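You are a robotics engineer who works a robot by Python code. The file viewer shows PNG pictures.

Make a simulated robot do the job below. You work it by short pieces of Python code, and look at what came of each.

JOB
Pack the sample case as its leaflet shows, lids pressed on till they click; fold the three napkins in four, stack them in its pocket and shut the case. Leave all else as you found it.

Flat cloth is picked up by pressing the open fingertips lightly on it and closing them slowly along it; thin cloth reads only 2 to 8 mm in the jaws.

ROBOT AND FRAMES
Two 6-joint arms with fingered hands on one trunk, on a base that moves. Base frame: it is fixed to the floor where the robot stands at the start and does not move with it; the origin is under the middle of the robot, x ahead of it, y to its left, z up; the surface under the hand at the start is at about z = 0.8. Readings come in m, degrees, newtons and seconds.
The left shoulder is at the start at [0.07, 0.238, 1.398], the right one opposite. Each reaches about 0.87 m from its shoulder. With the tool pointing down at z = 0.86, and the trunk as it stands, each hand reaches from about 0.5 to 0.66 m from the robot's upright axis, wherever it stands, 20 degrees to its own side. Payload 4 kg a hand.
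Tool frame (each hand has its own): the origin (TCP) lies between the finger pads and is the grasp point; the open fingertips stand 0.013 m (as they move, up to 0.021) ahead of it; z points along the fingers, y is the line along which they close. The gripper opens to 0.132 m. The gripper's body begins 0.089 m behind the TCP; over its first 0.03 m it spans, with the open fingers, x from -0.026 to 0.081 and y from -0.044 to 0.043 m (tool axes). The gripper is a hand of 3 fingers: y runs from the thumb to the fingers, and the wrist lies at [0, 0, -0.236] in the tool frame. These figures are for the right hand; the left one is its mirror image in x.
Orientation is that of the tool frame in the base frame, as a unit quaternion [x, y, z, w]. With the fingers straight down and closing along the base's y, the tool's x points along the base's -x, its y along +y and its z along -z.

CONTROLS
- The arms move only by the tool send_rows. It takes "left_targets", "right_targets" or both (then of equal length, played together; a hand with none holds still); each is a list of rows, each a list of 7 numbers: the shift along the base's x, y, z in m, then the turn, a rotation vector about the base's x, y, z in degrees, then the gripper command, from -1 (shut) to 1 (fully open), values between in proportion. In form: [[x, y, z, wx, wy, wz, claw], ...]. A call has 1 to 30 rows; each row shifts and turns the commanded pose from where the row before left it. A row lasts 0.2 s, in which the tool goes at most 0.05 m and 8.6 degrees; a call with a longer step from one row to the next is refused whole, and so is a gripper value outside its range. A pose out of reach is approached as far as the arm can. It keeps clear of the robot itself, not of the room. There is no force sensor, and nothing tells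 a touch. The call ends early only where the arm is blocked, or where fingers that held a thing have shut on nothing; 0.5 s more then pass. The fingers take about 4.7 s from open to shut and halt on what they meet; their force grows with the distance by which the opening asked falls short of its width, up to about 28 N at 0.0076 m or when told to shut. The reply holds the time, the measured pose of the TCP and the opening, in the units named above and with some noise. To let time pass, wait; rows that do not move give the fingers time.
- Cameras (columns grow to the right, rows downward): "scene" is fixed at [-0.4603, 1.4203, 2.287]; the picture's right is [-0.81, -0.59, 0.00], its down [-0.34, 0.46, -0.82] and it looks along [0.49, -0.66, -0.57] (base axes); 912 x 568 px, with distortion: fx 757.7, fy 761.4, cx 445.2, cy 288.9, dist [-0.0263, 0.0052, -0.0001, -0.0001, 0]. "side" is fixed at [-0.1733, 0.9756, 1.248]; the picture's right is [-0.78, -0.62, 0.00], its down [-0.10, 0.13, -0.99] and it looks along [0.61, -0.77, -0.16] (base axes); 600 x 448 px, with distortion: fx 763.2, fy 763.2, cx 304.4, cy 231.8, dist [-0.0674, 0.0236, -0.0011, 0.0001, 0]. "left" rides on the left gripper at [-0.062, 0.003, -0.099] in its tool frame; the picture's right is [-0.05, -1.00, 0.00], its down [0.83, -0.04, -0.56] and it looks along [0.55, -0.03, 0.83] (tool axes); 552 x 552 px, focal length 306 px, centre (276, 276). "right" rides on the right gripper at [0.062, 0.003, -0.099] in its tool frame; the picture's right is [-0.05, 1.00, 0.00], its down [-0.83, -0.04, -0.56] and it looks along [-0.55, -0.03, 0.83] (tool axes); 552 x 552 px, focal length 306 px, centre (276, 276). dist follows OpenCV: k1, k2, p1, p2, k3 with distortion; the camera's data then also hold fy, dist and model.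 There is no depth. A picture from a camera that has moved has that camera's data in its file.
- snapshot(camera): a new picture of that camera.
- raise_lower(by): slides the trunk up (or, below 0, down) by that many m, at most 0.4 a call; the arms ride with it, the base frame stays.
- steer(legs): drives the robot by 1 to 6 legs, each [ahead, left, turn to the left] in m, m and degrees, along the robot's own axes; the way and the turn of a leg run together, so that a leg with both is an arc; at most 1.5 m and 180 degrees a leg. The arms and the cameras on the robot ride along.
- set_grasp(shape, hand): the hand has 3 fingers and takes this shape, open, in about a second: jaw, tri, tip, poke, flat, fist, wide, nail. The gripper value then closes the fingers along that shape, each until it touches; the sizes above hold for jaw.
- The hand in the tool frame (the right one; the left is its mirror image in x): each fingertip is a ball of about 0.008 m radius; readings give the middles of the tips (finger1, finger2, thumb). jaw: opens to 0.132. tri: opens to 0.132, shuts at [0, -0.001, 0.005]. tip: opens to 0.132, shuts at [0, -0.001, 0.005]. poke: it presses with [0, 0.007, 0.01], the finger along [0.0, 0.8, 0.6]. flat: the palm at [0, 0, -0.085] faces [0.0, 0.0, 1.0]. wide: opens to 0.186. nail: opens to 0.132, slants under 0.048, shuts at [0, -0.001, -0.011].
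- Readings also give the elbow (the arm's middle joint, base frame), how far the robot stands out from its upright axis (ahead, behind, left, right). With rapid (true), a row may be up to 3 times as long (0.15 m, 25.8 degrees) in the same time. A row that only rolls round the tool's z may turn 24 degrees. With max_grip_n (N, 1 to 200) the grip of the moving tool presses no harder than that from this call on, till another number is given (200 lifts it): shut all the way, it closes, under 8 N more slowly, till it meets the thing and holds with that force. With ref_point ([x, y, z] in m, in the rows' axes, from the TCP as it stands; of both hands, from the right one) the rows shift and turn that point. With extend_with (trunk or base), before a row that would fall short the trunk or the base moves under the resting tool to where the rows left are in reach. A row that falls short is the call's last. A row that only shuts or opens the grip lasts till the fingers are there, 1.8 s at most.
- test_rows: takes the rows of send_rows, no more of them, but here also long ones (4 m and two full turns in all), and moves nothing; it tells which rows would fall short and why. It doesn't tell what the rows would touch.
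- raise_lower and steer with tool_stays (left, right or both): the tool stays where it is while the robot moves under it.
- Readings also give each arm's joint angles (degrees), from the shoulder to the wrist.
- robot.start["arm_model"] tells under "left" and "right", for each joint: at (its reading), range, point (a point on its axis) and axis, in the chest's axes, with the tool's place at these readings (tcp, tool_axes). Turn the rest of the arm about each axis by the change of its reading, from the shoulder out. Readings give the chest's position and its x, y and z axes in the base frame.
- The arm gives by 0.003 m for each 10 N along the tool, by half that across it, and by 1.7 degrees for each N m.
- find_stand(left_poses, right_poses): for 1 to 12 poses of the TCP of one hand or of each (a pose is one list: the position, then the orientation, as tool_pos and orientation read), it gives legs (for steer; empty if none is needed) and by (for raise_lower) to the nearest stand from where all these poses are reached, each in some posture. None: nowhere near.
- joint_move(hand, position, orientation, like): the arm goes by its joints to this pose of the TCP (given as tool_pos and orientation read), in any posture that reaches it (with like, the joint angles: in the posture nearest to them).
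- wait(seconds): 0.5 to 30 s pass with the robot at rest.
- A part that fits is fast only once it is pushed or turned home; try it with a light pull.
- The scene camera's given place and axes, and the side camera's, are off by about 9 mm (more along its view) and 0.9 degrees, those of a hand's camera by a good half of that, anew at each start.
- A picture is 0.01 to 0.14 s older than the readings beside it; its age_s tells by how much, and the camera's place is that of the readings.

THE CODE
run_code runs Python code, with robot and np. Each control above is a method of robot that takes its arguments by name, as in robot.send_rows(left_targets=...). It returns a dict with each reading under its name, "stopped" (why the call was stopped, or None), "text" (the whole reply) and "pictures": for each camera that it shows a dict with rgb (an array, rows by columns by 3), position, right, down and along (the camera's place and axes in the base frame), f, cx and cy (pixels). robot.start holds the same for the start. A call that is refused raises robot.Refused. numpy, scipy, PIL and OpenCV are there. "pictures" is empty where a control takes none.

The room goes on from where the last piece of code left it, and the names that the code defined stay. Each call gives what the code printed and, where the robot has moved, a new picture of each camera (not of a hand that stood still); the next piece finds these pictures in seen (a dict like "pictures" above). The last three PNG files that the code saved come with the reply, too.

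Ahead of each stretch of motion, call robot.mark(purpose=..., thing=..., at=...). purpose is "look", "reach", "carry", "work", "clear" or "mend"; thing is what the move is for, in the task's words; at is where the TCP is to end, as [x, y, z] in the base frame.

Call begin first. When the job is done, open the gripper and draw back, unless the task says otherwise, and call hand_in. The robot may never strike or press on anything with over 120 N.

Request:
begin()

```text
The code runs in /workdir/runs/start0.
t: 0.0
left_tool_pos: [0.4112, 0.3615, 1.1909]
left_orientation: [0.0, 1.0, 0.0, 0.0]
left_opening: 0.1319
left_shape: jaw
left_fingertips: [[-0.0118, 0.0742, 0.0054], [0.0119, 0.0733, 0.0048], [0.0002, -0.0753, 0.0044]]
left_joint angles: [-17.4, 136.4, 0.0, 121.9, -57.0, 51.7, -62.3]
left_elbow: [0.168, 0.459, 1.611]
right_tool_pos: [0.4865, -0.3854, 0.986]
right_orientation: [0.001, 1.0, -0.001, -0.001]
right_opening: 0.1319
right_shape: jaw
right_fingertips: [[0.0136, 0.0743, 0.0053], [-0.0114, 0.0738, 0.0053], [0.0003, -0.0755, 0.0042]]
right_joint angles: [16.7, 27.3, 0.0, 95.2, 28.0, -111.2, -87.4]
right_elbow: [0.18, -0.385, 1.134]
trunk travel left (down, up): [-0.844, 0.096]
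robot x, y, heading: [0.0013, 0.0023, 0.0]
stands out: [0.53, 0.24, 0.54, 0.47]
chest position: [0.0031, 0.0002, 1.398]
chest axes: [[1.0, 0.0, -0.0022], [0.0, 1.0, -0.0001], [0.0022, 0.0001, 1.0]]
at 0 s; pictures: scene, right, left, side
```

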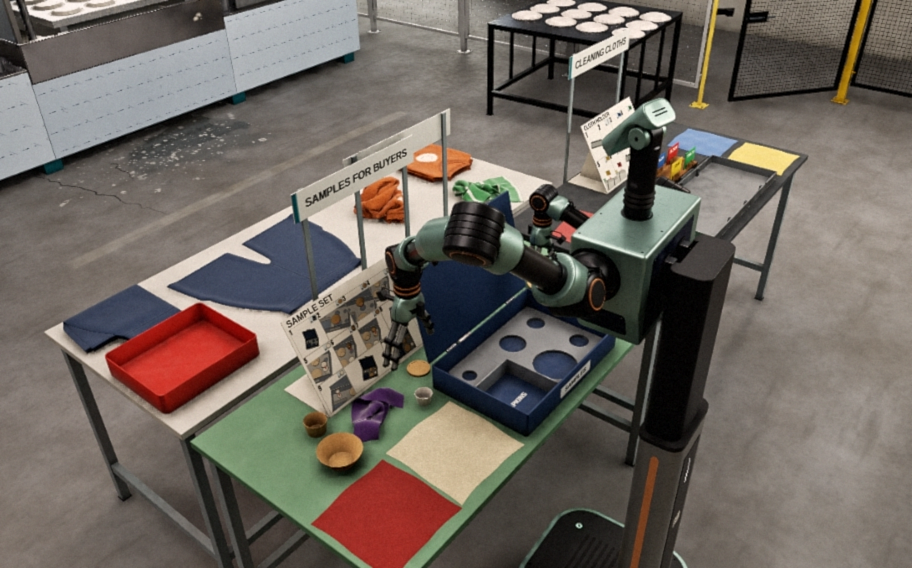

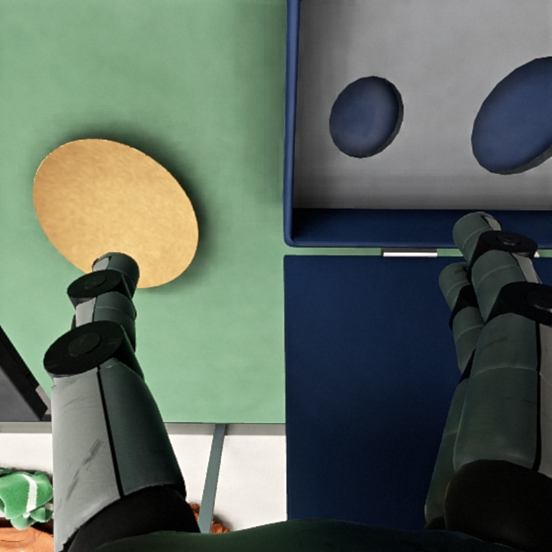

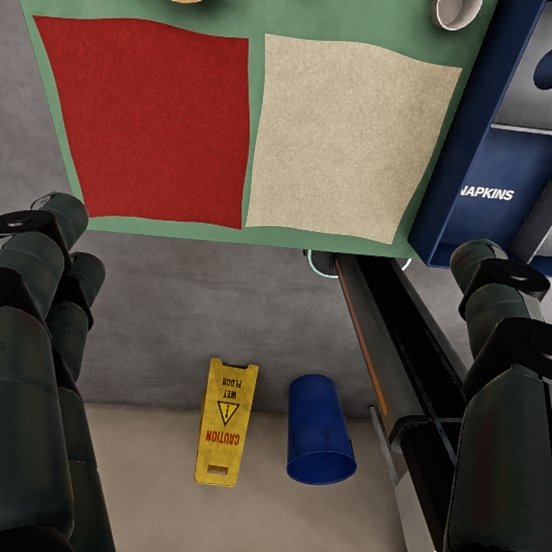

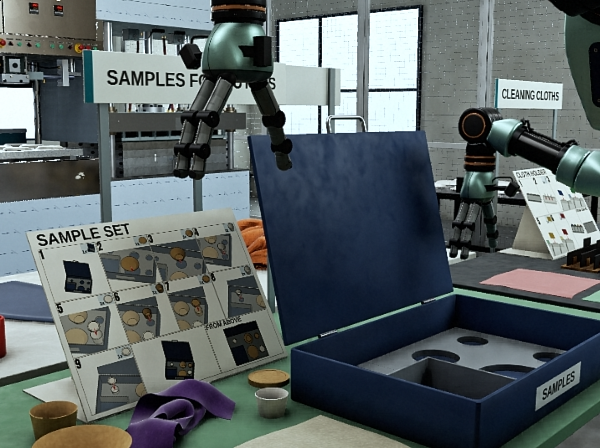

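```python
from PIL import Image
import cv2, json
P=robot.start['pictures']
for k,v in P.items():
    print(k,{a:(b if a!='rgb' else b.shape) for a,b in v.items()})
print(robot.start.keys())
print(robot.start['arm_model'])
def up(rgb,box,s,name):
    im=Image.fromarray(rgb).crop(box); im=im.resize((int(im.width*s),int(im.height*s)),Image.LANCZOS); im.save(name)
up(P['side']['rgb'],(20,200,300,430),4,'a.png')
up(P['scene']['rgb'],(270,250,530,520),4,'b.png')
up(P['scene']['rgb'],(400,180,680,450),4,'c.png')
```

```text
scene {'position': array([-0.4603,  1.4203,  2.287 ]), 'right': array([-0.8052, -0.5931,  0.    ]), 'down': array([-0.3398,  0.4614, -0.8195]), 'along': array([ 0.486 , -0.6598, -0.573 ]), 'f': 757.7, 'cx': 445.2, 'cy': 288.9, 'fy': 761.4, 'dist': array([-0.0263,  0.0052, -0.0001, -0.0001,  0.    ]), 'model': 'radial', 'age_s': 0.08, 'rgb': (568, 912, 3)}
right {'position': array([ 0.4244, -0.3807,  1.0854]), 'right': array([ 0.0526,  0.9986, -0.0024]), 'down': array([ 0.8306, -0.0424,  0.5552]), 'along': array([ 0.5544, -0.0312, -0.8317]), 'f': 306.0, 'cx': 276.0, 'cy': 276.0, 'age_s': 0.102, 'rgb': (552, 552, 3)}
left {'position': array([0.4724, 0.3649, 1.2899]), 'right': array([ 5.200e-02, -9.987e-01,  4.000e-04]), 'down': array([-0.8314, -0.0431,  0.554 ]), 'along': array([-0.5531, -0.0291, -0.8325]), 'f': 306.0, 'cx': 276.0, 'cy': 276.0, 'age_s': 0.073, 'rgb': (552, 552, 3)}
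side {'position': array([-0.1733,  0.9756,  1.248 ]), 'right': array([-0.7821, -0.6232,  0.    ]), 'down': array([-0.1007,  0.1264, -0.9869]), 'along': array([ 0.615 , -0.7718, -0.1616]), 'f': 763.2, 'cx': 304.4, 'cy': 231.8, 'fy': 763.2, 'dist': array([-0.0674,  0.0236, -0.0011,  0.0001,  0.    ]), 'model': 'radial', 'age_s': 0.101, 'rgb': (448, 600, 3)}
dict_keys(['stopped', 'text', 't', 'left_tool_pos', 'left_orientation', 'left_opening', 'left_shape', 'left_fingertips', 'left_joint angles', 'left_elbow', 'right_tool_pos', 'right_orientation', 'right_opening', 'right_shape', 'right_fingertips', 'right_joint angles', 'right_elbow', 'trunk travel left (down, up)', 'robot x, y, heading', 'stands out', 'chest position', 'chest axes', 'pictures', 'arm_model'])
{'left': {'at': [-17.39, 136.4, 0.0, 121.89, -57.0, 51.67, -62.34], 'range': [[-66.0, 170.0], [-23.0, 147.0], [0.0, 0.0], [2.0, 144.0], [-164.0, 164.0], [-115.0, 115.0], [-172.0, 172.0]], 'point': [[0.0669, 0.1677, 0.0006], [0.0669, 0.2375, 0.0006], [0.0875, 0.3038, 0.0671], [0.1643, 0.4585, 0.2134], [0.2553, 0.4393, 0.164], [0.4048, 0.3611, 0.0316], [0.4051, 0.3611, -0.0234]], 'axis': [[0.0, -1.0, -0.0001], [0.955, 0.0, -0.2967], [0.0, 0.0, 0.0], [-0.2046, 0.7242, -0.6585], [-0.6973, 0.3643, 0.6173], [0.4647, 0.8855, 0.0023], [-0.0042, -0.0004, 1.0]], 'slides': [False, False, False, False, False, False, False], 'tcp': [0.4058, 0.3612, -0.2048], 'tool_axes': [[-1.0, 0.0005, -0.0042], [0.0005, 1.0, 0.0004], [0.0042, 0.0004, -1.0]]}, 'right': {'at': [16.66, 27.27, 0.0, 95.19, 27.98, -111.23, -87.42], 'range': [[-66.0, 170.0], [-23.0, 147.0], [0.0, 0.0], [2.0, 144.0], [-164.0, 164.0], [-115.0, 115.0], [-172.0, 172.0]], 'point': [[0.0669, -0.1681, 0.0006], [0.0669, -0.2379, 0.0006], [0.0916, -0.2819, -0.0813], [0.1778, -0.3847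, -0.2636], [0.282, -0.3941, -0.2514], [0.4815, -0.3853, -0.1732], [0.4817, -0.3853, -0.2282]], 'axis': [[0.0, -1.0, -0.0001], [-0.9574, 0.0, -0.2888], [0.0, 0.0, 0.0], [-0.1323, -0.889, 0.4385], [0.9303, 0.0414, 0.3646], [0.0437, -0.999, 0.0017], [0.0026, -0.0016, -1.0]], 'slides': [False, False, False, False, False, False, False], 'tcp': [0.4821, -0.3856, -0.4095], 'tool_axes': [[-1.0, 0.0012, -0.0026], [0.0013, 1.0, -0.0016], [0.0026, -0.0016, -1.0]]}}
at 0 s; pictures: a.png, b.png, c.png
```

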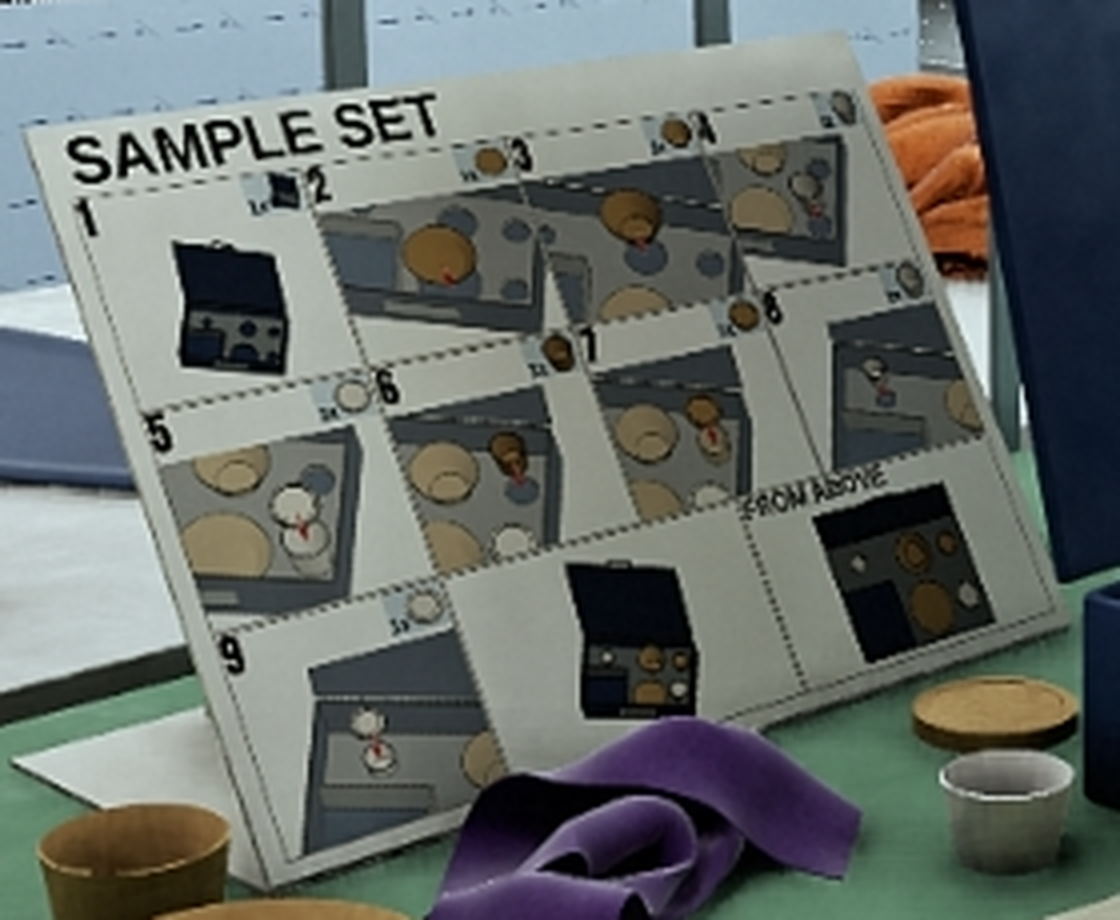

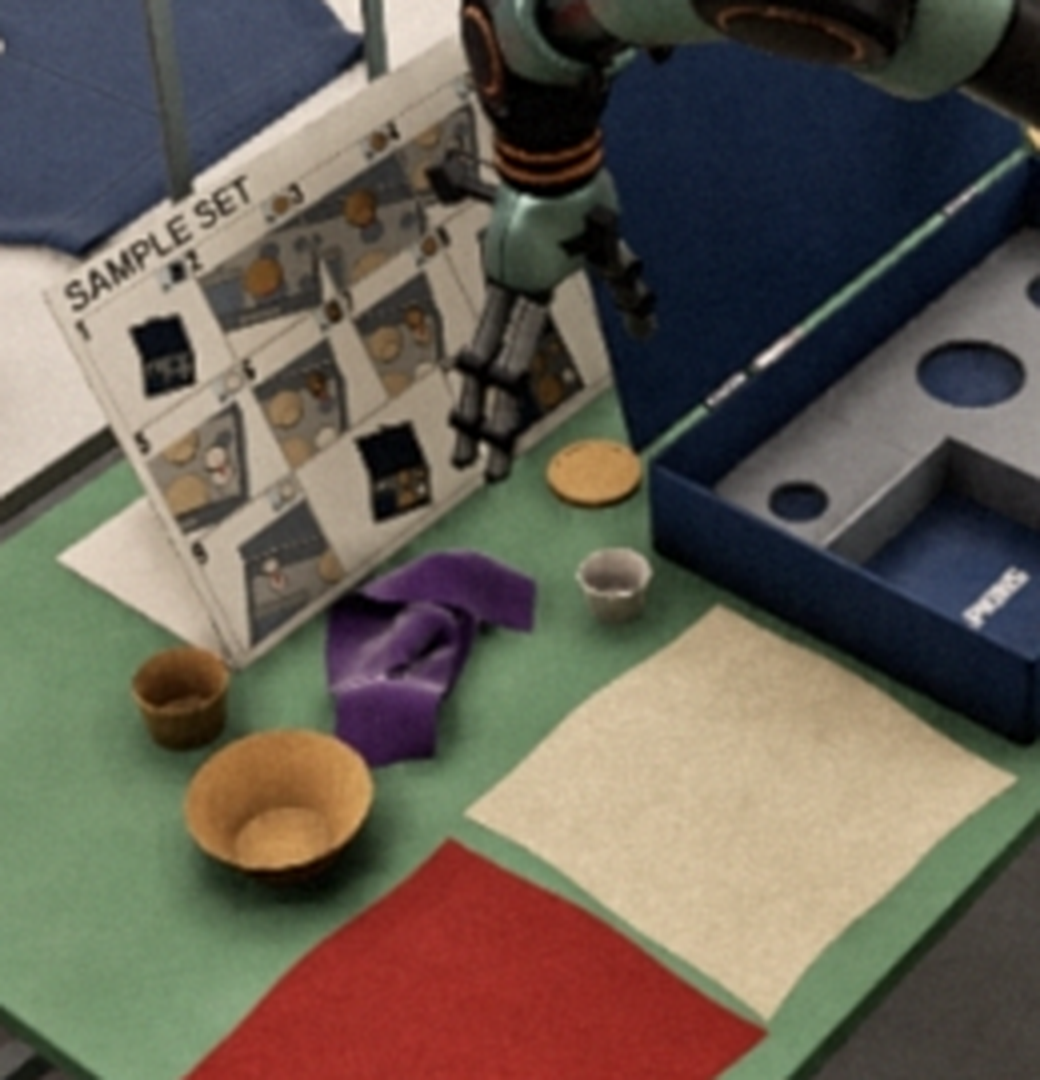

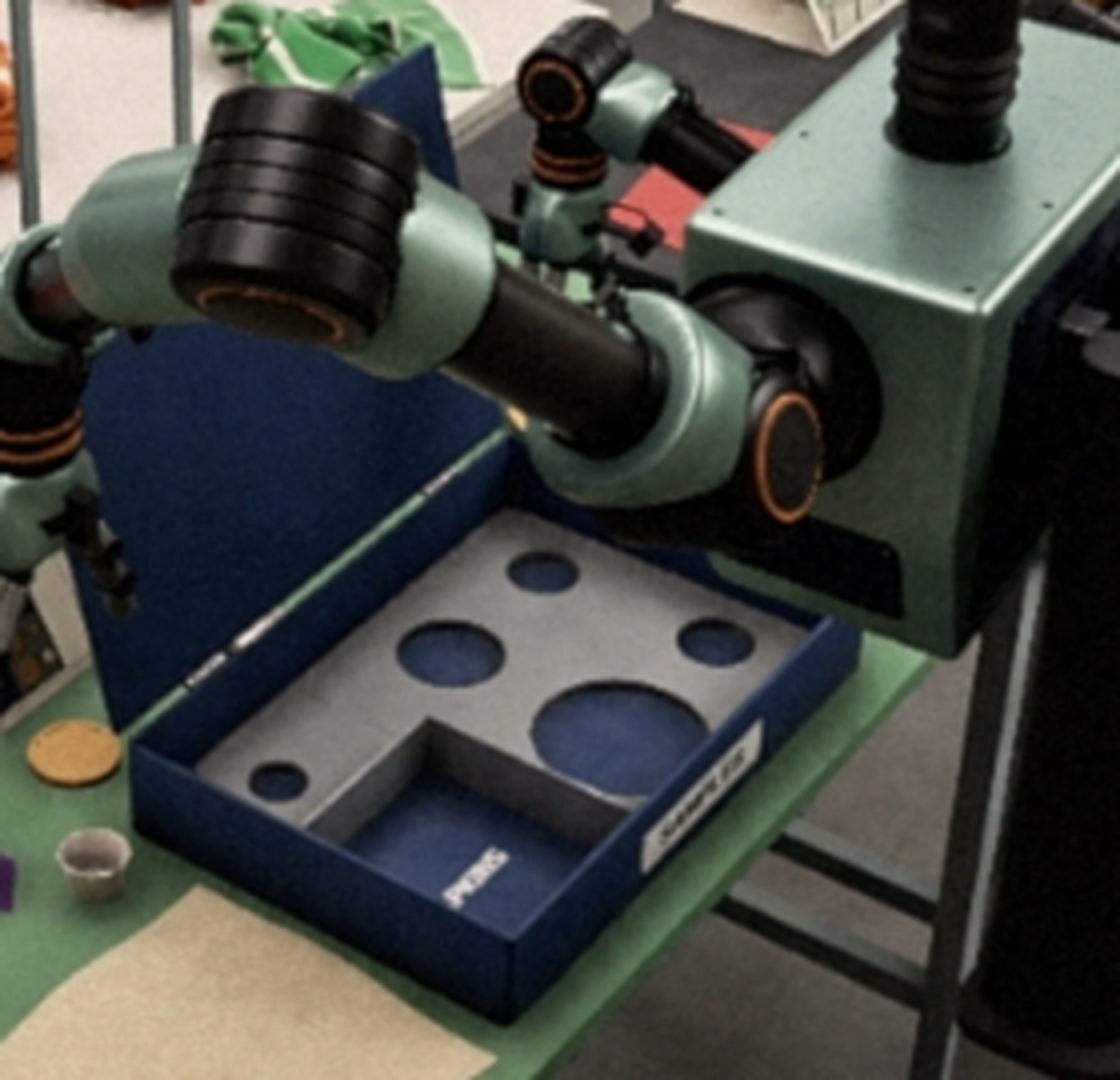

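```python
from scipy.spatial.transform import Rotation as Rot
def snap(cam,n=1):
    ims=[]
    for i in range(n):
        r=robot.snapshot(camera=cam); p=r['pictures'][cam]; ims.append(p['rgb'].astype(np.float32))
    p=dict(p); p['rgb']=np.clip(np.mean(ims,0)+.5,0,255).astype(np.uint8); return p
def ray(p,u,v):
    fx=p['f']; fy=p.get('fy',fx)
    if 'dist' in p:
        K=np.array([[fx,0,p['cx']],[0,fy,p['cy']],[0,0,1]])
        x,y=cv2.undistortPoints(np.array([[[u,v]]],float),K,np.array(p['dist'],float))[0,0]
    else: x=(u-p['cx'])/fx; y=(v-p['cy'])/fy
    d=np.array(p['along'])+x*np.array(p['right'])+y*np.array(p['down']); return d/np.linalg.norm(d)
def onz(p,u,v,z):
    d=ray(p,u,v); o=np.array(p['position']); return o+d*(z-o[2])/d[2]
def proj(p,X):
    X=np.atleast_2d(np.array(X,float))-np.array(p['position'])
    z=X@np.array(p['along']); x=X@np.array(p['right'])/z; y=X@np.array(p['down'])/z
    if 'dist' in p:
        k1,k2,p1,p2,k3=p['dist']; r2=x*x+y*y; c=1+k1*r2+k2*r2**2+k3*r2**3
        x,y=x*c+2*p1*x*y+p2*(r2+2*x*x), y*c+p1*(r2+2*y*y)+2*p2*x*y
    return np.stack([p['cx']+p['f']*x,p['cy']+p.get('fy',p['f'])*y],1)
def tri(*obs):
    A=np.zeros((3,3)); b=np.zeros(3)
    for p,u,v in obs:
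        d=ray(p,u,v); M=np.eye(3)-np.outer(d,d); A+=M; b+=M@np.array(p['position'])
    X=np.linalg.solve(A,b)
    return X,[np.round(proj(p,X)[0]-[u,v],1) for p,u,v in obs]
np.set_printoptions(precision=4,suppress=True)
S0=snap('scene',6); D0=snap('side',6); L0=snap('left',3); R0=snap('right',3)
up(D0['rgb'],(0,180,600,448),2.5,'a.png')
up(S0['rgb'],(180,150,720,568),2.5,'b.png')
up(D0['rgb'],(380,200,600,350),5,'c.png')
print(robot.snapshot(camera='side')['text'])
```

```text
taken
at 0 s; pictures: a.png, b.png, c.png
```

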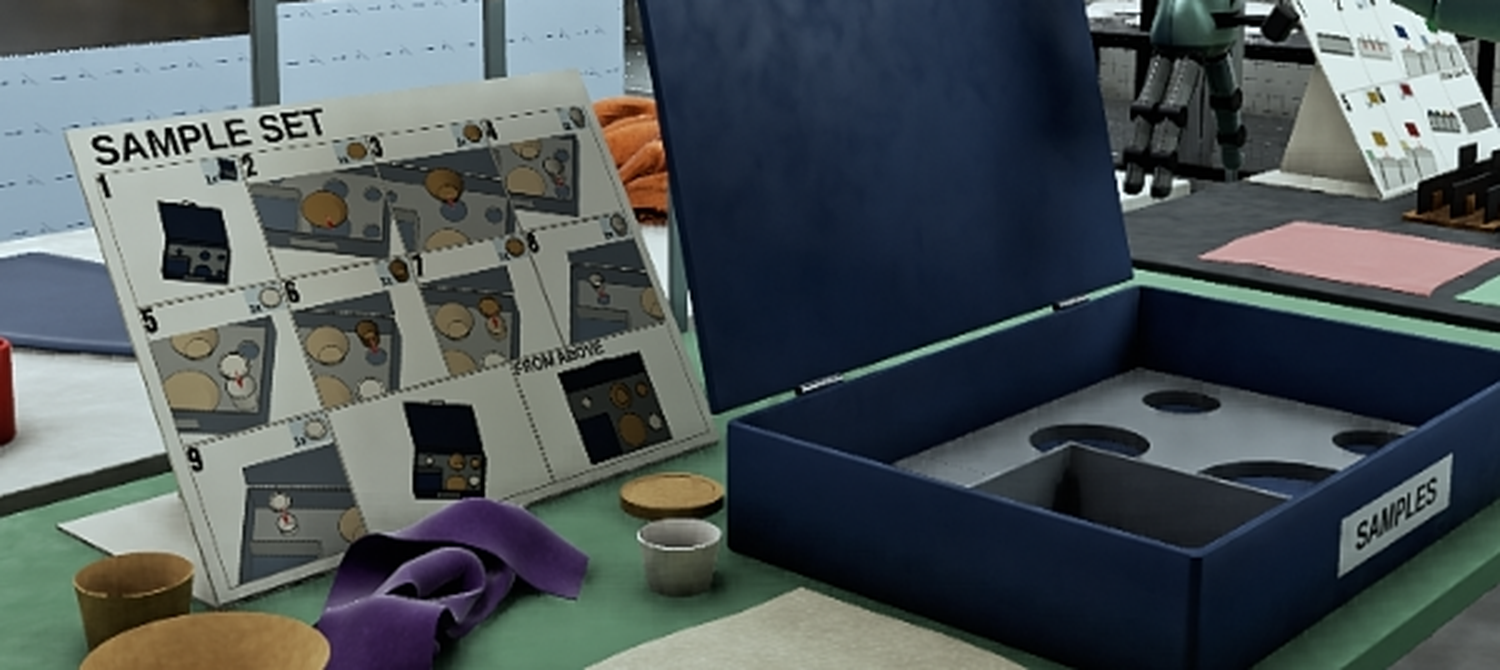

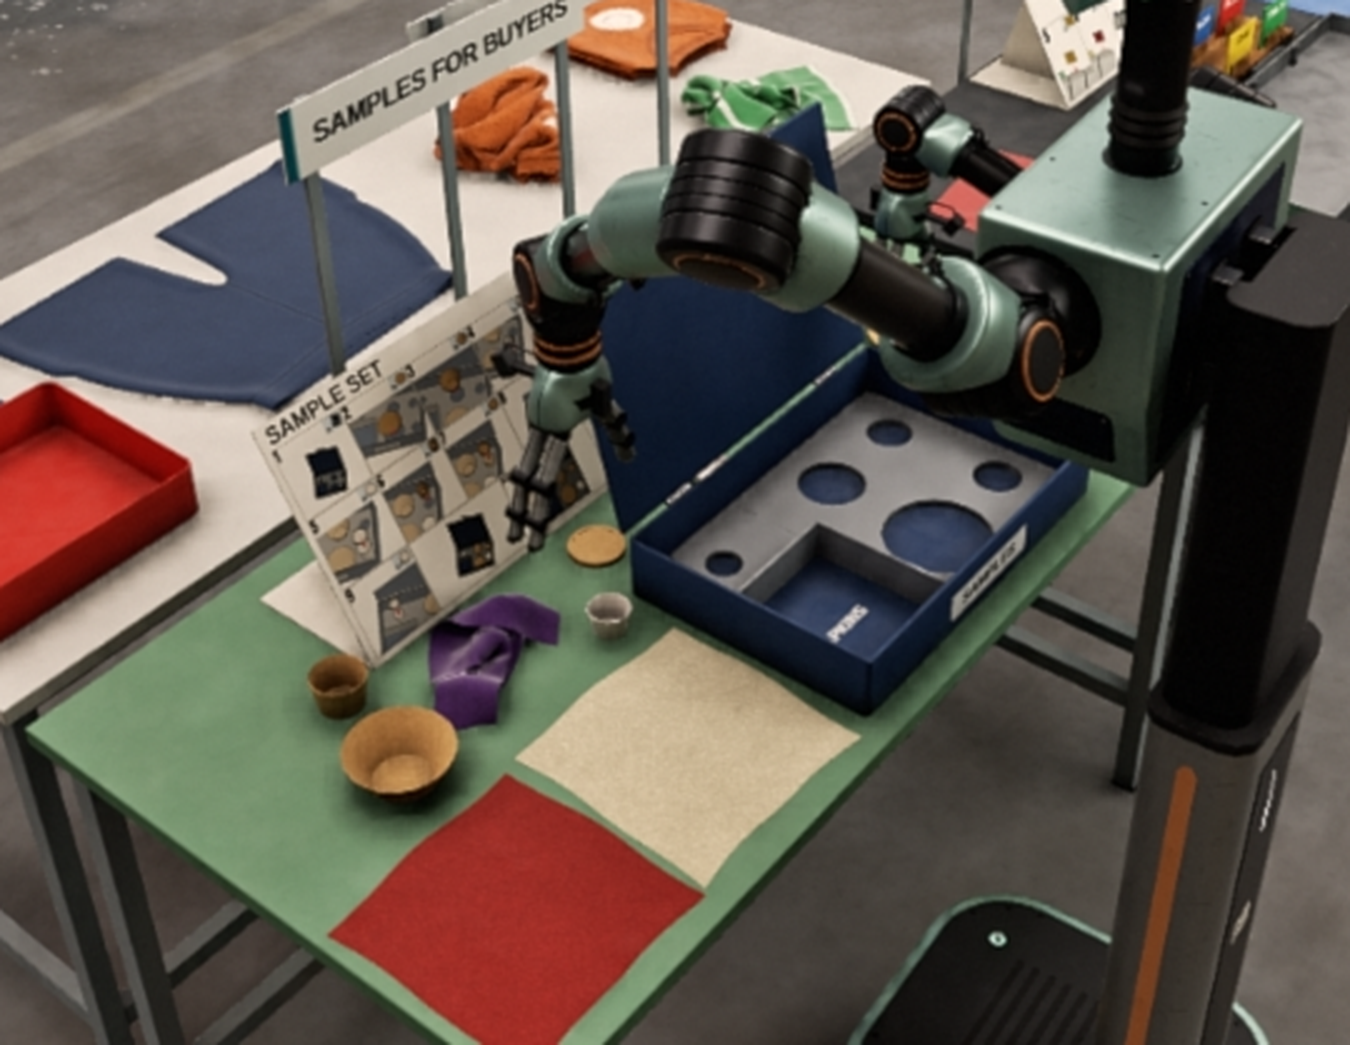

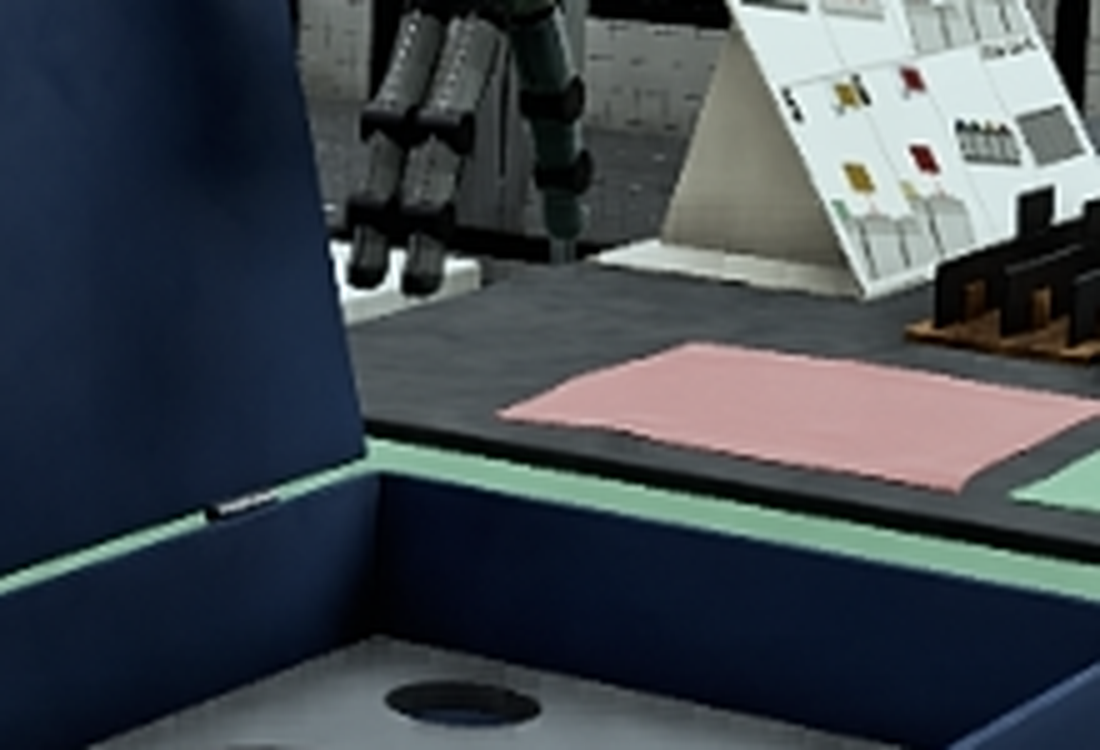

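```python
from PIL import ImageDraw
def ortho(p,z,x0,x1,y0,y1,ppm,name=None,grid=0.05):
    H=int((x1-x0)*ppm); W=int((y1-y0)*ppm)
    xs=x1-(np.arange(H)+.5)/ppm; ys=y1-(np.arange(W)+.5)/ppm
    X,Y=np.meshgrid(xs,ys,indexing='ij')
    pts=np.stack([X.ravel(),Y.ravel(),np.full(X.size,z)],1)
    uv=proj(p,pts).astype(np.float32)
    behind=((pts-np.array(p['position']))@np.array(p['along']))<=0.01
    uv[behind]=-100
    im=cv2.remap(p['rgb'],uv[:,0].reshape(H,W),uv[:,1].reshape(H,W),cv2.INTER_CUBIC)
    if name:
        I=Image.fromarray(im); d=ImageDraw.Draw(I,'RGBA')
        if grid:
            for x in np.arange(np.ceil(x0/grid)*grid,x1,grid):
                d.line([(0,(x1-x)*ppm),(W,(x1-x)*ppm)],fill=(255,255,0,70)); d.text((2,(x1-x)*ppm),'%.2f'%x,fill=(255,255,0))
            for y in np.arange(np.ceil(y0/grid)*grid,y1,grid):
                d.line([((y1-y)*ppm,0),((y1-y)*ppm,H)],fill=(255,255,0,70)); d.text(((y1-y)*ppm,2),'%.2f'%y,fill=(255,255,0))
        I.save(name)
    return im
ortho(S0,0.8,0.1,1.0,-0.8,1.0,850,'a.png')
ortho(L0,0.8,0.1,0.6,-0.1,0.8,1400,'b.png')
ortho(R0,0.8,0.3,1.0,-0.8,-0.1,1400,'c.png')
def sb(u,v): return (180+u/2.5-.3,150+v/2.5-.3)
def da(u,v): return (u/2.5-.3,180+v/2.5-.3)
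print('case front left top',tri((S0,*sb(868,668)),(D0,*da(1196,552))))
print('case back left top',tri((S0,*sb(634,538)),(D0,*da(731,423))))
print('case back left bot',tri((S0,*sb(635,591)),(D0,*da(730,551))))
print('pocket corner',tri((S0,*sb(819,525)),(D0,*da(1069,443))))
print('napkin corner',tri((S0,*sb(673,629)),(D0,*da(803,589)),(L0,462,68)))
print('kraft lid',tri((S0,*sb(596,544)),(D0,*da(671,490))))
print('white cup',tri((S0,*sb(608,606)),(D0,*da(678,534))))
print('kraft cup',tri((S0,*sb(338,675)),(D0,*da(133,575))))
print('hole back right',tri((S0,*sb(888,432)),(D0,*da(1181,401)),(R0,366,116)))
print('hole bowl',tri((S0,*sb(831,483)),(D0,*da(1089,440))))
print('back right top',tri((D0,*da(1140,287)),(R0,286,243)))
```

```text
case front left top (array([0.2092, 0.1551, 0.895 ]), [array([-0., -0.]), array([0., 0.])])
case back left top (array([0.5296, 0.128 , 0.8892]), [array([ 1.1, -0.1]), array([-2. ,  0.2])])
case back left bot (array([0.5317, 0.1257, 0.8066]), [array([ 0.8, -0.1]), array([-1.5,  0.1])])
pocket corner (array([ 0.392 , -0.0423,  0.8606]), [array([0.4, 0. ]), array([-0.7, -0.1])])
napkin corner (array([0.486 , 0.1143, 0.7816]), [array([ 0.7, -4.6]), array([-2.5,  5.5]), array([-4.6,  3.9])])
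kraft lid (array([0.6068, 0.0982, 0.8205]), [array([ 1.6, -0.2]), array([-3. ,  0.3])])
white cup (array([0.5171, 0.1923, 0.8412]), [array([ 1.3, -0.2]), array([-2.5,  0.3])])
kraft cup (array([0.6725, 0.4539, 0.8561]), [array([ 2.6, -1.4]), array([-5.8,  2.2])])
hole back right (array([ 0.4527, -0.3108,  0.8075]), [array([ 1. , -1.3]), array([-4.1,  1.2]), array([-0. , -7.3])])
hole bowl (array([ 0.4438, -0.159 ,  0.8213]), [array([1.2, 0.2]), array([-2.1, -0.2])])
back right top (array([ 0.5253, -0.3815,  0.8781]), [array([-3.1, -1.7]), array([-3.3, -8.9])])
at 0 s; pictures: a.png, b.png, c.png
```

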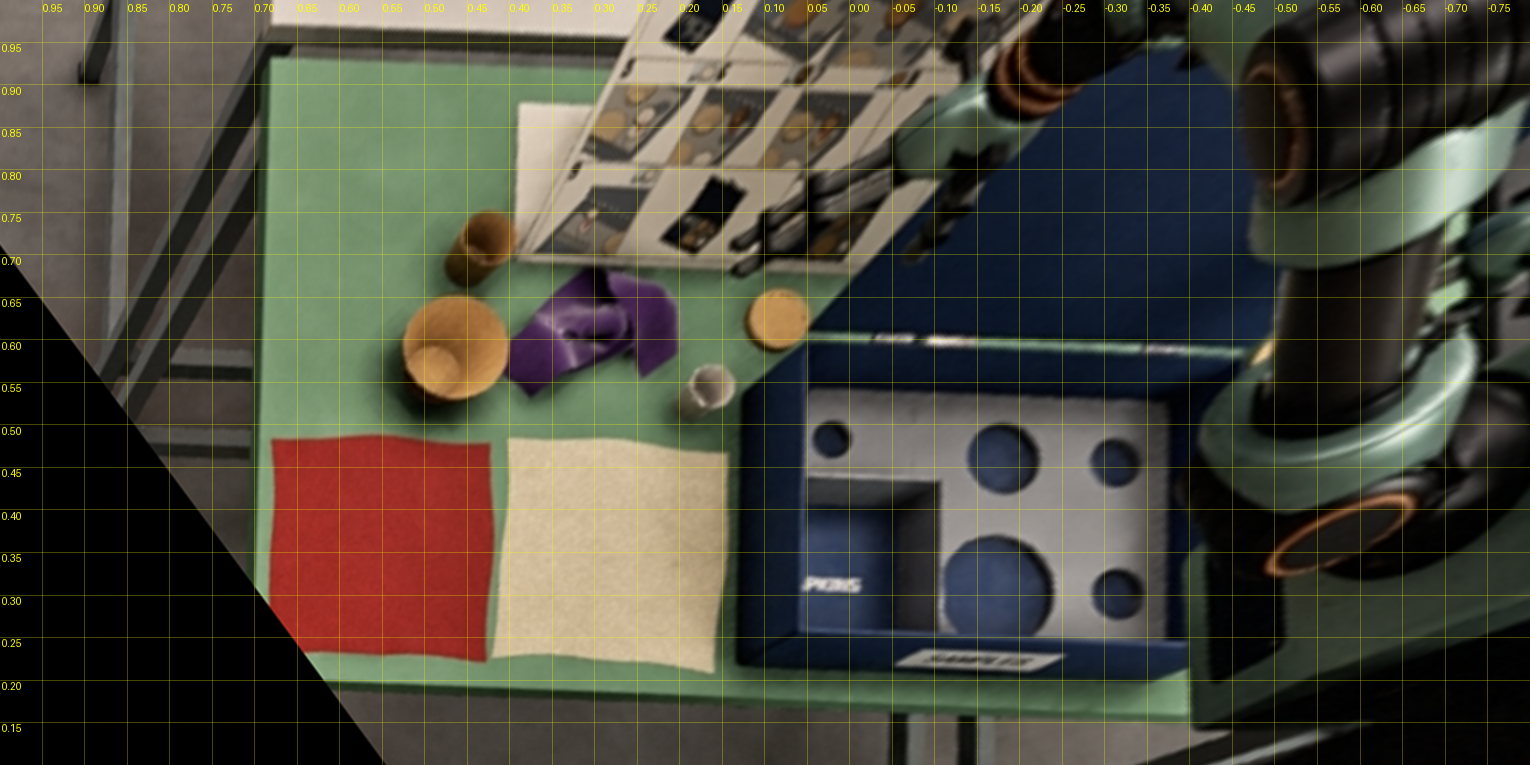

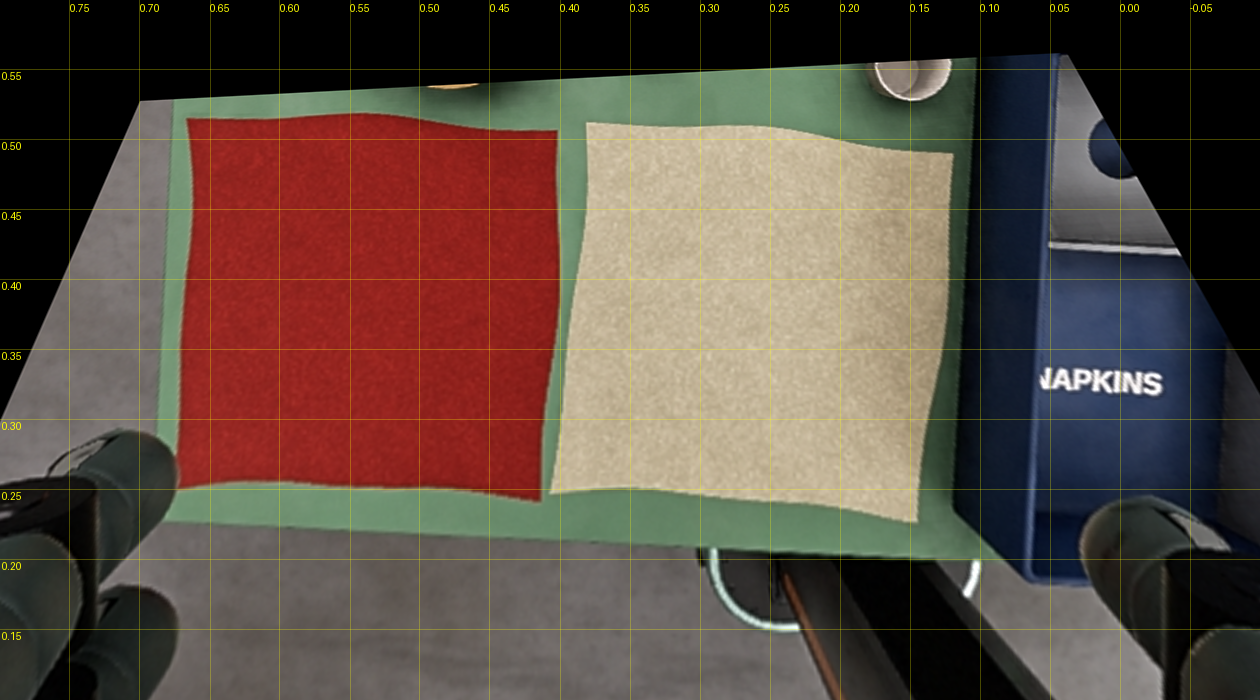

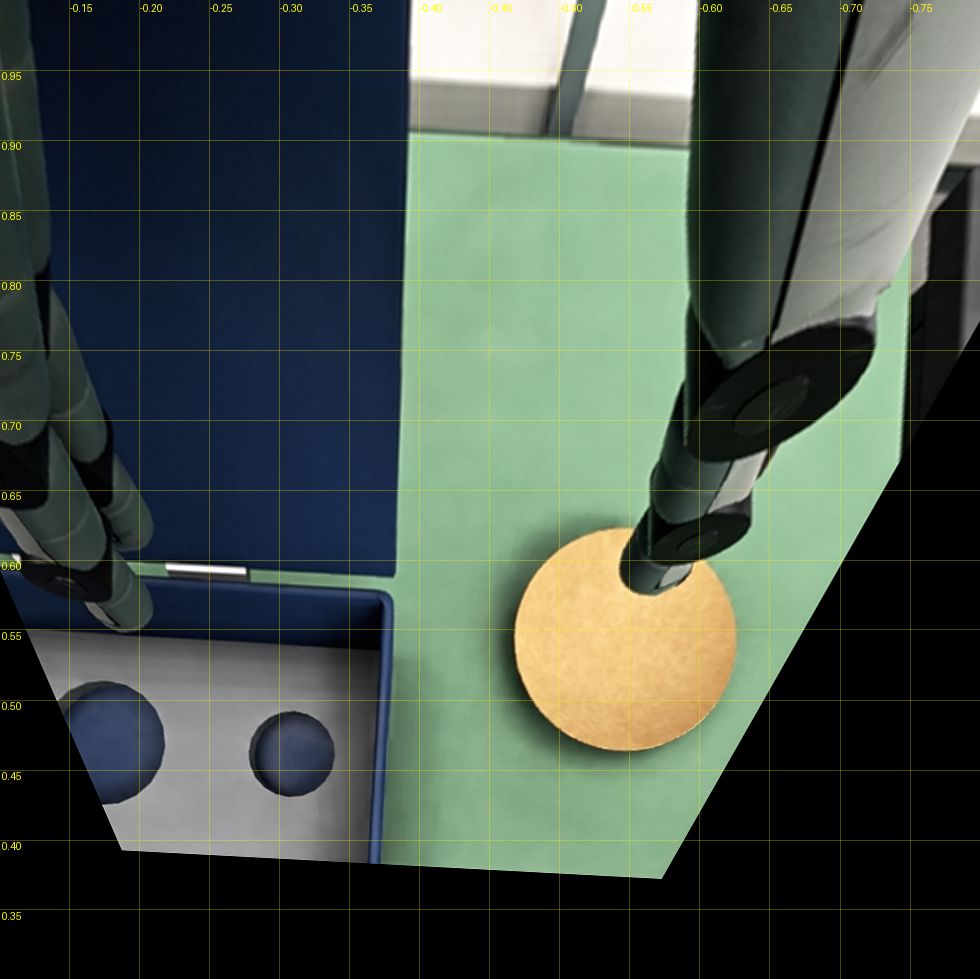

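```python
from scipy.optimize import least_squares
AM=robot.start['arm_model']
state={k:v for k,v in robot.start.items() if k!='pictures'}
def fk_chest(hand,q,pts=False):
    m=AM[hand]; R=np.eye(3); t=np.zeros(3); out=[]
    for i in range(7):
        p=np.array(m['point'][i]); out.append(R@p+t)
        if i==2: continue
        a=np.array(m['axis'][i]); a=a/np.linalg.norm(a)
        Ri=Rot.from_rotvec(a*np.radians(q[i]-m['at'][i])).as_matrix()
        t=R@(p-Ri@p)+t; R=R@Ri
    T=np.array(m['tool_axes']).T
    pos=R@np.array(m['tcp'])+t; Ro=R@T
    return (pos,Ro,out) if pts else (pos,Ro)
def chest(st=None):
    st=st or state
    return np.array(st['chest position']),np.array(st['chest axes']).T
def fk(hand,q,ch=None):
    c,C=ch or chest(); p,R,o=fk_chest(hand,q,True); return c+C@p,C@R,[c+C@x for x in o]
IDX=[0,1,3,4,5,6]
def ik(hand,pos,R,q0,ch=None,bounded=True):
    c,C=ch or chest(); pc=C.T@(np.array(pos)-c); Rc=C.T@R
    rg=np.array(AM[hand]['range'])[IDX]
    def f(x):
        q=np.zeros(7); q[IDX]=x; p,Ro=fk_chest(hand,q)
        return np.r_[(p-pc)*100,Rot.from_matrix(Ro@Rc.T).as_rotvec()*20]
    x0=np.clip(np.array(q0,float)[IDX],rg[:,0]+.01,rg[:,1]-.01)
    s=least_squares(f,x0,bounds=(rg[:,0],rg[:,1]),max_nfev=60) if bounded else least_squares(f,x0,max_nfev=60)
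    q=np.zeros(7); q[IDX]=s.x
    return q,np.linalg.norm(s.fun)
def down(yaw,tilt=0,tiltdir=0):
    # yaw 0: tool x=-X, y=+Y ; tilt: fingers lean toward azimuth tiltdir
    R=Rot.from_euler('z',yaw,degrees=True).as_matrix()@np.diag([-1.,1,-1])
    if tilt:
        a=np.radians(tiltdir); ax=np.array([np.sin(a),-np.cos(a),0])
        R=Rot.from_rotvec(ax*np.radians(tilt)).as_matrix()@R
    return R
print(down(0,20,0)[:,2])
for hand,pts in (('right',[(0.54,-0.545,0.82),(0.30,-0.16,0.83),(0.30,-0.31,0.85),(0.30,-0.31,0.98),(0.46,-0.31,0.85),(0.3,-0.55,0.82),(0.3,-0.55,0.98),(0.48,0.0,0.84),(0.3,0.03,0.85),(0.46,-0.17,0.86)]),('left',[(0.58,0.46,0.84),(0.68,0.44,0.84),(0.62,0.08,0.81),(0.46,-0.17,0.86),(0.46,-0.17,1.0),(0.46,-0.31,0.86),(0.46,-0.31,1.0),(0.25,0.65,0.8),(0.25,0.15,0.8),(0.5,0.65,0.8),(0.5,0.15,0.8),(0.3,0.03,0.85)])):
    for p in pts:
        q,e=ik(hand,p,down(0),state[hand+'_joint angles'],bounded=False)
        print(hand,p,np.round(q),round(e,2),'elbow',fk(hand,q)[2][3].round(2))
```

```text
[ 0.342   0.     -0.9397]
right (0.54, -0.545, 0.82) [  47.   28.    0.   11.   21.  -61. -121.] 1.33 elbow [ 0.3  -0.39  1.23]
right (0.3, -0.16, 0.83) [-21. -19.   0. 111. -18. -88. -97.] 0.0 elbow [-0.01 -0.13  1.11]
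right (0.3, -0.31, 0.85) [-22.  19.   0. 114.  18. -91. -82.] 0.0 elbow [-0.01 -0.34  1.11]
right (0.3, -0.31, 0.98) [ -19.   37.    0.  134.   36. -107.  -64.] 0.0 elbow [ 0.01 -0.43  1.14]
right (0.46, -0.31, 0.85) [  8.  11.   0.  86.  11. -94. -91.] 0.0 elbow [ 0.14 -0.3   1.09]
right (0.3, -0.55, 0.82) [-21.  53.   0.  83.  56. -64. -97.] 0.0 elbow [ 0.03 -0.49  1.21]
right (0.3, -0.55, 0.98) [-35.  90.   0.  97.  86. -63. -82.] 3.78 elbow [ 0.09 -0.56  1.38]
right (0.48, 0.0, 0.84) [ 17. -29.   0.  63. -28. -83. -77.] 0.0 elbow [ 0.18 -0.08  1.14]
right (0.3, 0.03, 0.85) [ -80. -123.    0.   96.  -88.   -8. -126.] 0.0 elbow [0.25 0.03 1.4 ]
right (0.46, -0.17, 0.86) [  8. -11.   0.  88. -11. -96. -90.] 0.0 elbow [ 0.14 -0.18  1.09]
left (0.58, 0.46, 0.84) [-117.  160.    0.   11. -169.  -54.   65.] 0.29 elbow [0.33 0.35 1.24]
left (0.68, 0.44, 0.84) [-114.  164.    0.   11.    8.   45. -109.] 5.7 elbow [0.34 0.33 1.24]
left (0.62, 0.08, 0.81) [-118.  193.    0.   11.   -8.   47.  -73.] 2.37 elbow [0.33 0.16 1.23]
left (0.46, -0.17, 0.86) [-121.  220.    0.   11.  -23.   57.  -41.] 0.09 elbow [0.27 0.03 1.25]
left (0.46, -0.17, 1.0) [ -71.  232.    0.   57. -160.  -46.  126.] 0.0 elbow [ 0.27 -0.02  1.43]
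left (0.46, -0.31, 0.86) [-123.  227.    0.   11.  -29.   45.  -32.] 6.97 elbow [0.24 0.   1.25]
left (0.46, -0.31, 1.0) [-105.  232.    0.   11. -193.  -63.  146.] 3.52 elbow [ 0.25 -0.02  1.32]
left (0.25, 0.65, 0.8) [-107.  124.    0.   61. -142.  -23.   -1.] 0.0 elbow [0.23 0.5  1.32]
left (0.25, 0.15, 0.8) [-97. 201.   0. 110.   6. -27. -74.] 0.0 elbow [0.36 0.12 1.33]
left (0.5, 0.65, 0.8) [-125.  144.    0.   11. -154.  -44.   43.] 4.23 elbow [0.27 0.42 1.22]
left (0.5, 0.15, 0.8) [-98. 190.   0.  65.  -4.  18. -75.] 0.0 elbow [0.38 0.18 1.33]
left (0.3, 0.03, 0.85) [-81. 229.   0. 104. -40. -10.  -2.] 0.0 elbow [ 0.28 -0.    1.4 ]
at 0 s; pictures: none, as the robot has not moved
```

```python
from scipy.spatial.transform import Slerp
import pickle
LOG=[]   # (label, camera picture, state)
grip={'left':1.0,'right':1.0}
def upd(r):
    for k,v in r.items():
        if k not in('pictures','text'): state[k]=v
    return r
def pose(h,st=None):
    st=st or state
    return np.array(st[h+'_tool_pos'],float),Rot.from_quat(st[h+'_orientation']).as_matrix()
def yaw_of(R): return np.degrees(np.arctan2(-R[0,1],R[1,1]))
def show(h=None):
    for hh in ([h] if h else ['left','right']):
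        p,R=pose(hh); print(hh,p,'yaw %.1f'%yaw_of(R),'z',R[:,2].round(3),'open',state[hh+'_opening'],'q',state[hh+'_joint angles'])
    print('t',state['t'],'base',state['robot x, y, heading'],'chest',state['chest position'],'stopped',state['stopped'])
def sample(p0,R0,g0,wps,v=0.04,w=8.0,smooth=True,n=None):
    # wps: list of dict(p,R,g,v,n)
    P=[np.array(p0,float)];Rs=[R0];G=[g0];T=[0.]
    for k in wps:
        p=np.array(k.get('p',P[-1]),float);R=k.get('R',Rs[-1]);g=k.get('g',G[-1])
        d=np.linalg.norm(p-P[-1]);a=np.degrees(np.linalg.norm(Rot.from_matrix(R@Rs[-1].T).as_rotvec()))
        T.append(T[-1]+max(d/k.get('v',v),a/w,k.get('n',0),1e-3));P.append(p);Rs.append(R);G.append(g)
    T=np.array(T);P=np.array(P)
    N=n or int(np.ceil(T[-1]-1e-6))+(1 if smooth else 0)
    sl=Slerp(T,Rot.from_matrix(np.array(Rs)))
    out=[]
    for i in range(1,N+1):
        if smooth and N>1:
            s=T[-1]/(N-1); ts=np.clip((i-0.5)*s+np.linspace(-.5,.5,7)*s,0,T[-1])
        else: ts=np.array([T[-1]*i/N])
        p=np.array([np.interp(ts,T,P[:,j]).mean() for j in range(3)])
        out.append((p,sl(np.clip(ts.mean(),0,T[-1])).as_matrix(),float(np.interp(ts.max(),T,G))))
    return out
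def torows(p0,R0,S):
    rows=[];p=p0;R=R0
    for q,Q,g in S:
        rows.append([*map(float,q-p),*map(float,np.degrees(Rot.from_matrix(Q@R.T).as_rotvec())),float(np.clip(g,-1,1))]);p=q;R=Q
    return rows
def check(h,S,q0=None,ch=None,verbose=True):
    q=q0 if q0 is not None else state[h+'_joint angles'];qs=[];es=[]
    for p,R,g in S:
        q,e=ik(h,p,R,q,ch);qs.append(q);es.append(e)
    qs=np.array(qs)
    if verbose: print(h,'n',len(S),'maxerr %.2f'%max(es),'qmin',qs.min(0).round(),'qmax',qs.max(0).round(),'end',qs[-1].round())
    return qs,es
def plan(h,wps,**kw):
    p,R=pose(h);S=sample(p,R,grip[h],wps,**kw);return S,torows(p,R,S)
def send(label=None,**kw):
    n=max(len(v) for k,v in kw.items() if k.endswith('targets'))
    for i in range(0,n,30):
        a={k:(v[i:i+30] if k.endswith('targets') else v) for k,v in kw.items()}
        r=upd(robot.send_rows(**a))
        for h in('left','right'):
            if h+'_targets' in a: grip[h]=a[h+'_targets'][-1][6]
        if r['stopped']: print('STOPPED',r['stopped']);break
    for c,p in r['pictures'].items(): LOG.append((label,c,p,dict(state)))
    return r
def go(h,wps,label=None,dry=False,force=None,**kw):
    S,rows=plan(h,wps,**kw)
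    if dry:
        check(h,S);print(robot.test_rows(**{h+'_targets':rows[:30]})['text']);return
    ex={'max_grip_n':force} if force else {}
    r=send(label,**{h+'_targets':rows},**ex);show(h);print('  off',(pose(h)[0]-S[-1][0]).round(4));return r
W=[dict(p=[0.49,-0.49,0.99],R=down(-30)),dict(p=[0.51,-0.53,0.99],R=down(-100)),dict(p=[0.52,-0.54,0.98],R=down(-180))]
go('right',W,dry=True)
```

```text
right n 24 maxerr 0.00 qmin [  17.   29.    0.   64.   29. -110.  -84.] qmax [ 30.  40.   0.  93.  38. -98.  74.] end [ 30.  38.   0.  64.  33. -98.  74.]
every row is in reach
right fingertips at the last pose, as now bent (base frame): [[0.531, -0.615, 0.976], [0.507, -0.615, 0.976], [0.519, -0.466, 0.977]]
at 0 s; pictures: scene, side
```

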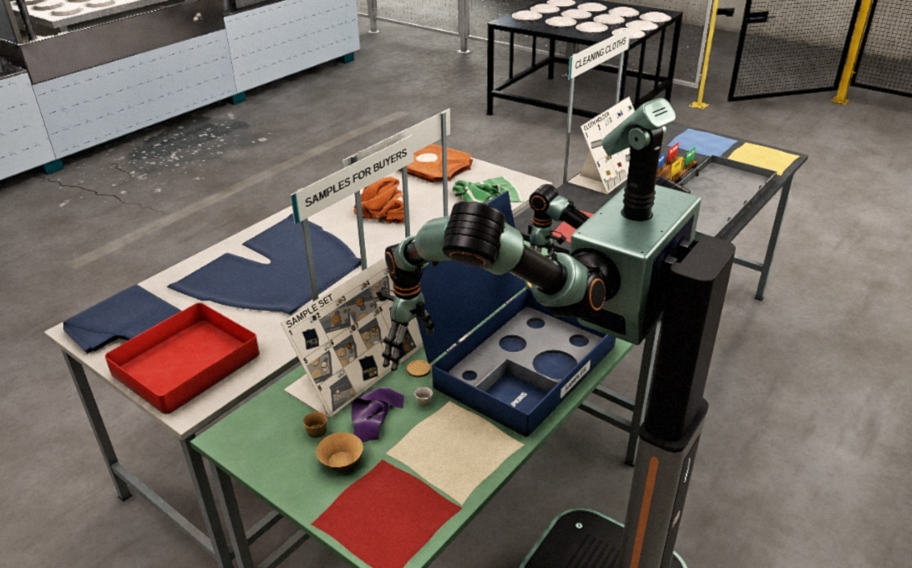

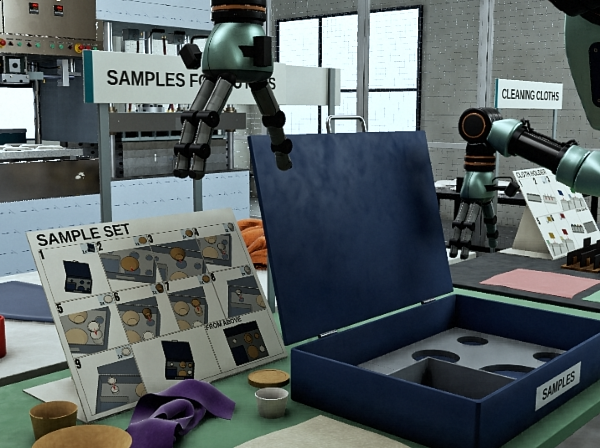

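```python
LOG.append(('start','right',R0,dict(state))); LOG.append(('start','left',L0,dict(state)))
robot.mark(purpose='reach',thing='plate',at=[0.535,-0.54,0.81])
upd(robot.set_grasp(shape='wide',hand='right'))
r=go('right',W,'overplate'); print(r['text'])
```

```text
right [ 0.5201 -0.5413  0.9795] yaw 179.9 z [-0.006  0.    -1.   ] open 0.1856 q [29.6, 38.7, 0.0, 64.1, 33.3, -98.6, 74.1]
t 6.2 base [0.0013, 0.0023, 0.0] chest [0.0033, -0.0003, 1.398] stopped None
  off [ 0.0001 -0.0013 -0.0005]
t: 6.2
left_tool_pos: [0.4112, 0.3613, 1.1911]
left_orientation: [0.0, 1.0, 0.0, -0.001]
left_opening: 0.1319
left_shape: jaw
left_fingertips: [[-0.0118, 0.0742, 0.0054], [0.0119, 0.0733, 0.0048], [0.0002, -0.0753, 0.0044]]
left_joint angles: [-17.4, 136.4, 0.0, 121.8, -56.9, 51.8, -62.4]
left_elbow: [0.168, 0.459, 1.611]
right_tool_pos: [0.5201, -0.5413, 0.9795]
right_orientation: [1.0, -0.001, -0.003, 0.0]
right_opening: 0.1856
right_shape: wide
right_fingertips: [[0.0114, 0.1023, -0.0117], [-0.0118, 0.1026, -0.0121], [0.0, -0.1024, -0.016]]
right_joint angles: [29.6, 38.7, 0.0, 64.1, 33.3, -98.6, 74.1]
right_elbow: [0.22, -0.438, 1.196]
right joints allow a turn about the tool's z of: [90.0, -240.0]
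trunk travel left (down, up): [-0.844, 0.096]
robot x, y, heading: [0.0013, 0.0023, 0.0]
stands out: [0.61, 0.24, 0.54, 0.65]
chest position: [0.0033, -0.0003, 1.398]
chest axes: [[1.0, 0.0, -0.0023], [0.0, 1.0, 0.0002], [0.0023, -0.0002, 1.0]]
at 6 s; pictures: scene, right, side
```

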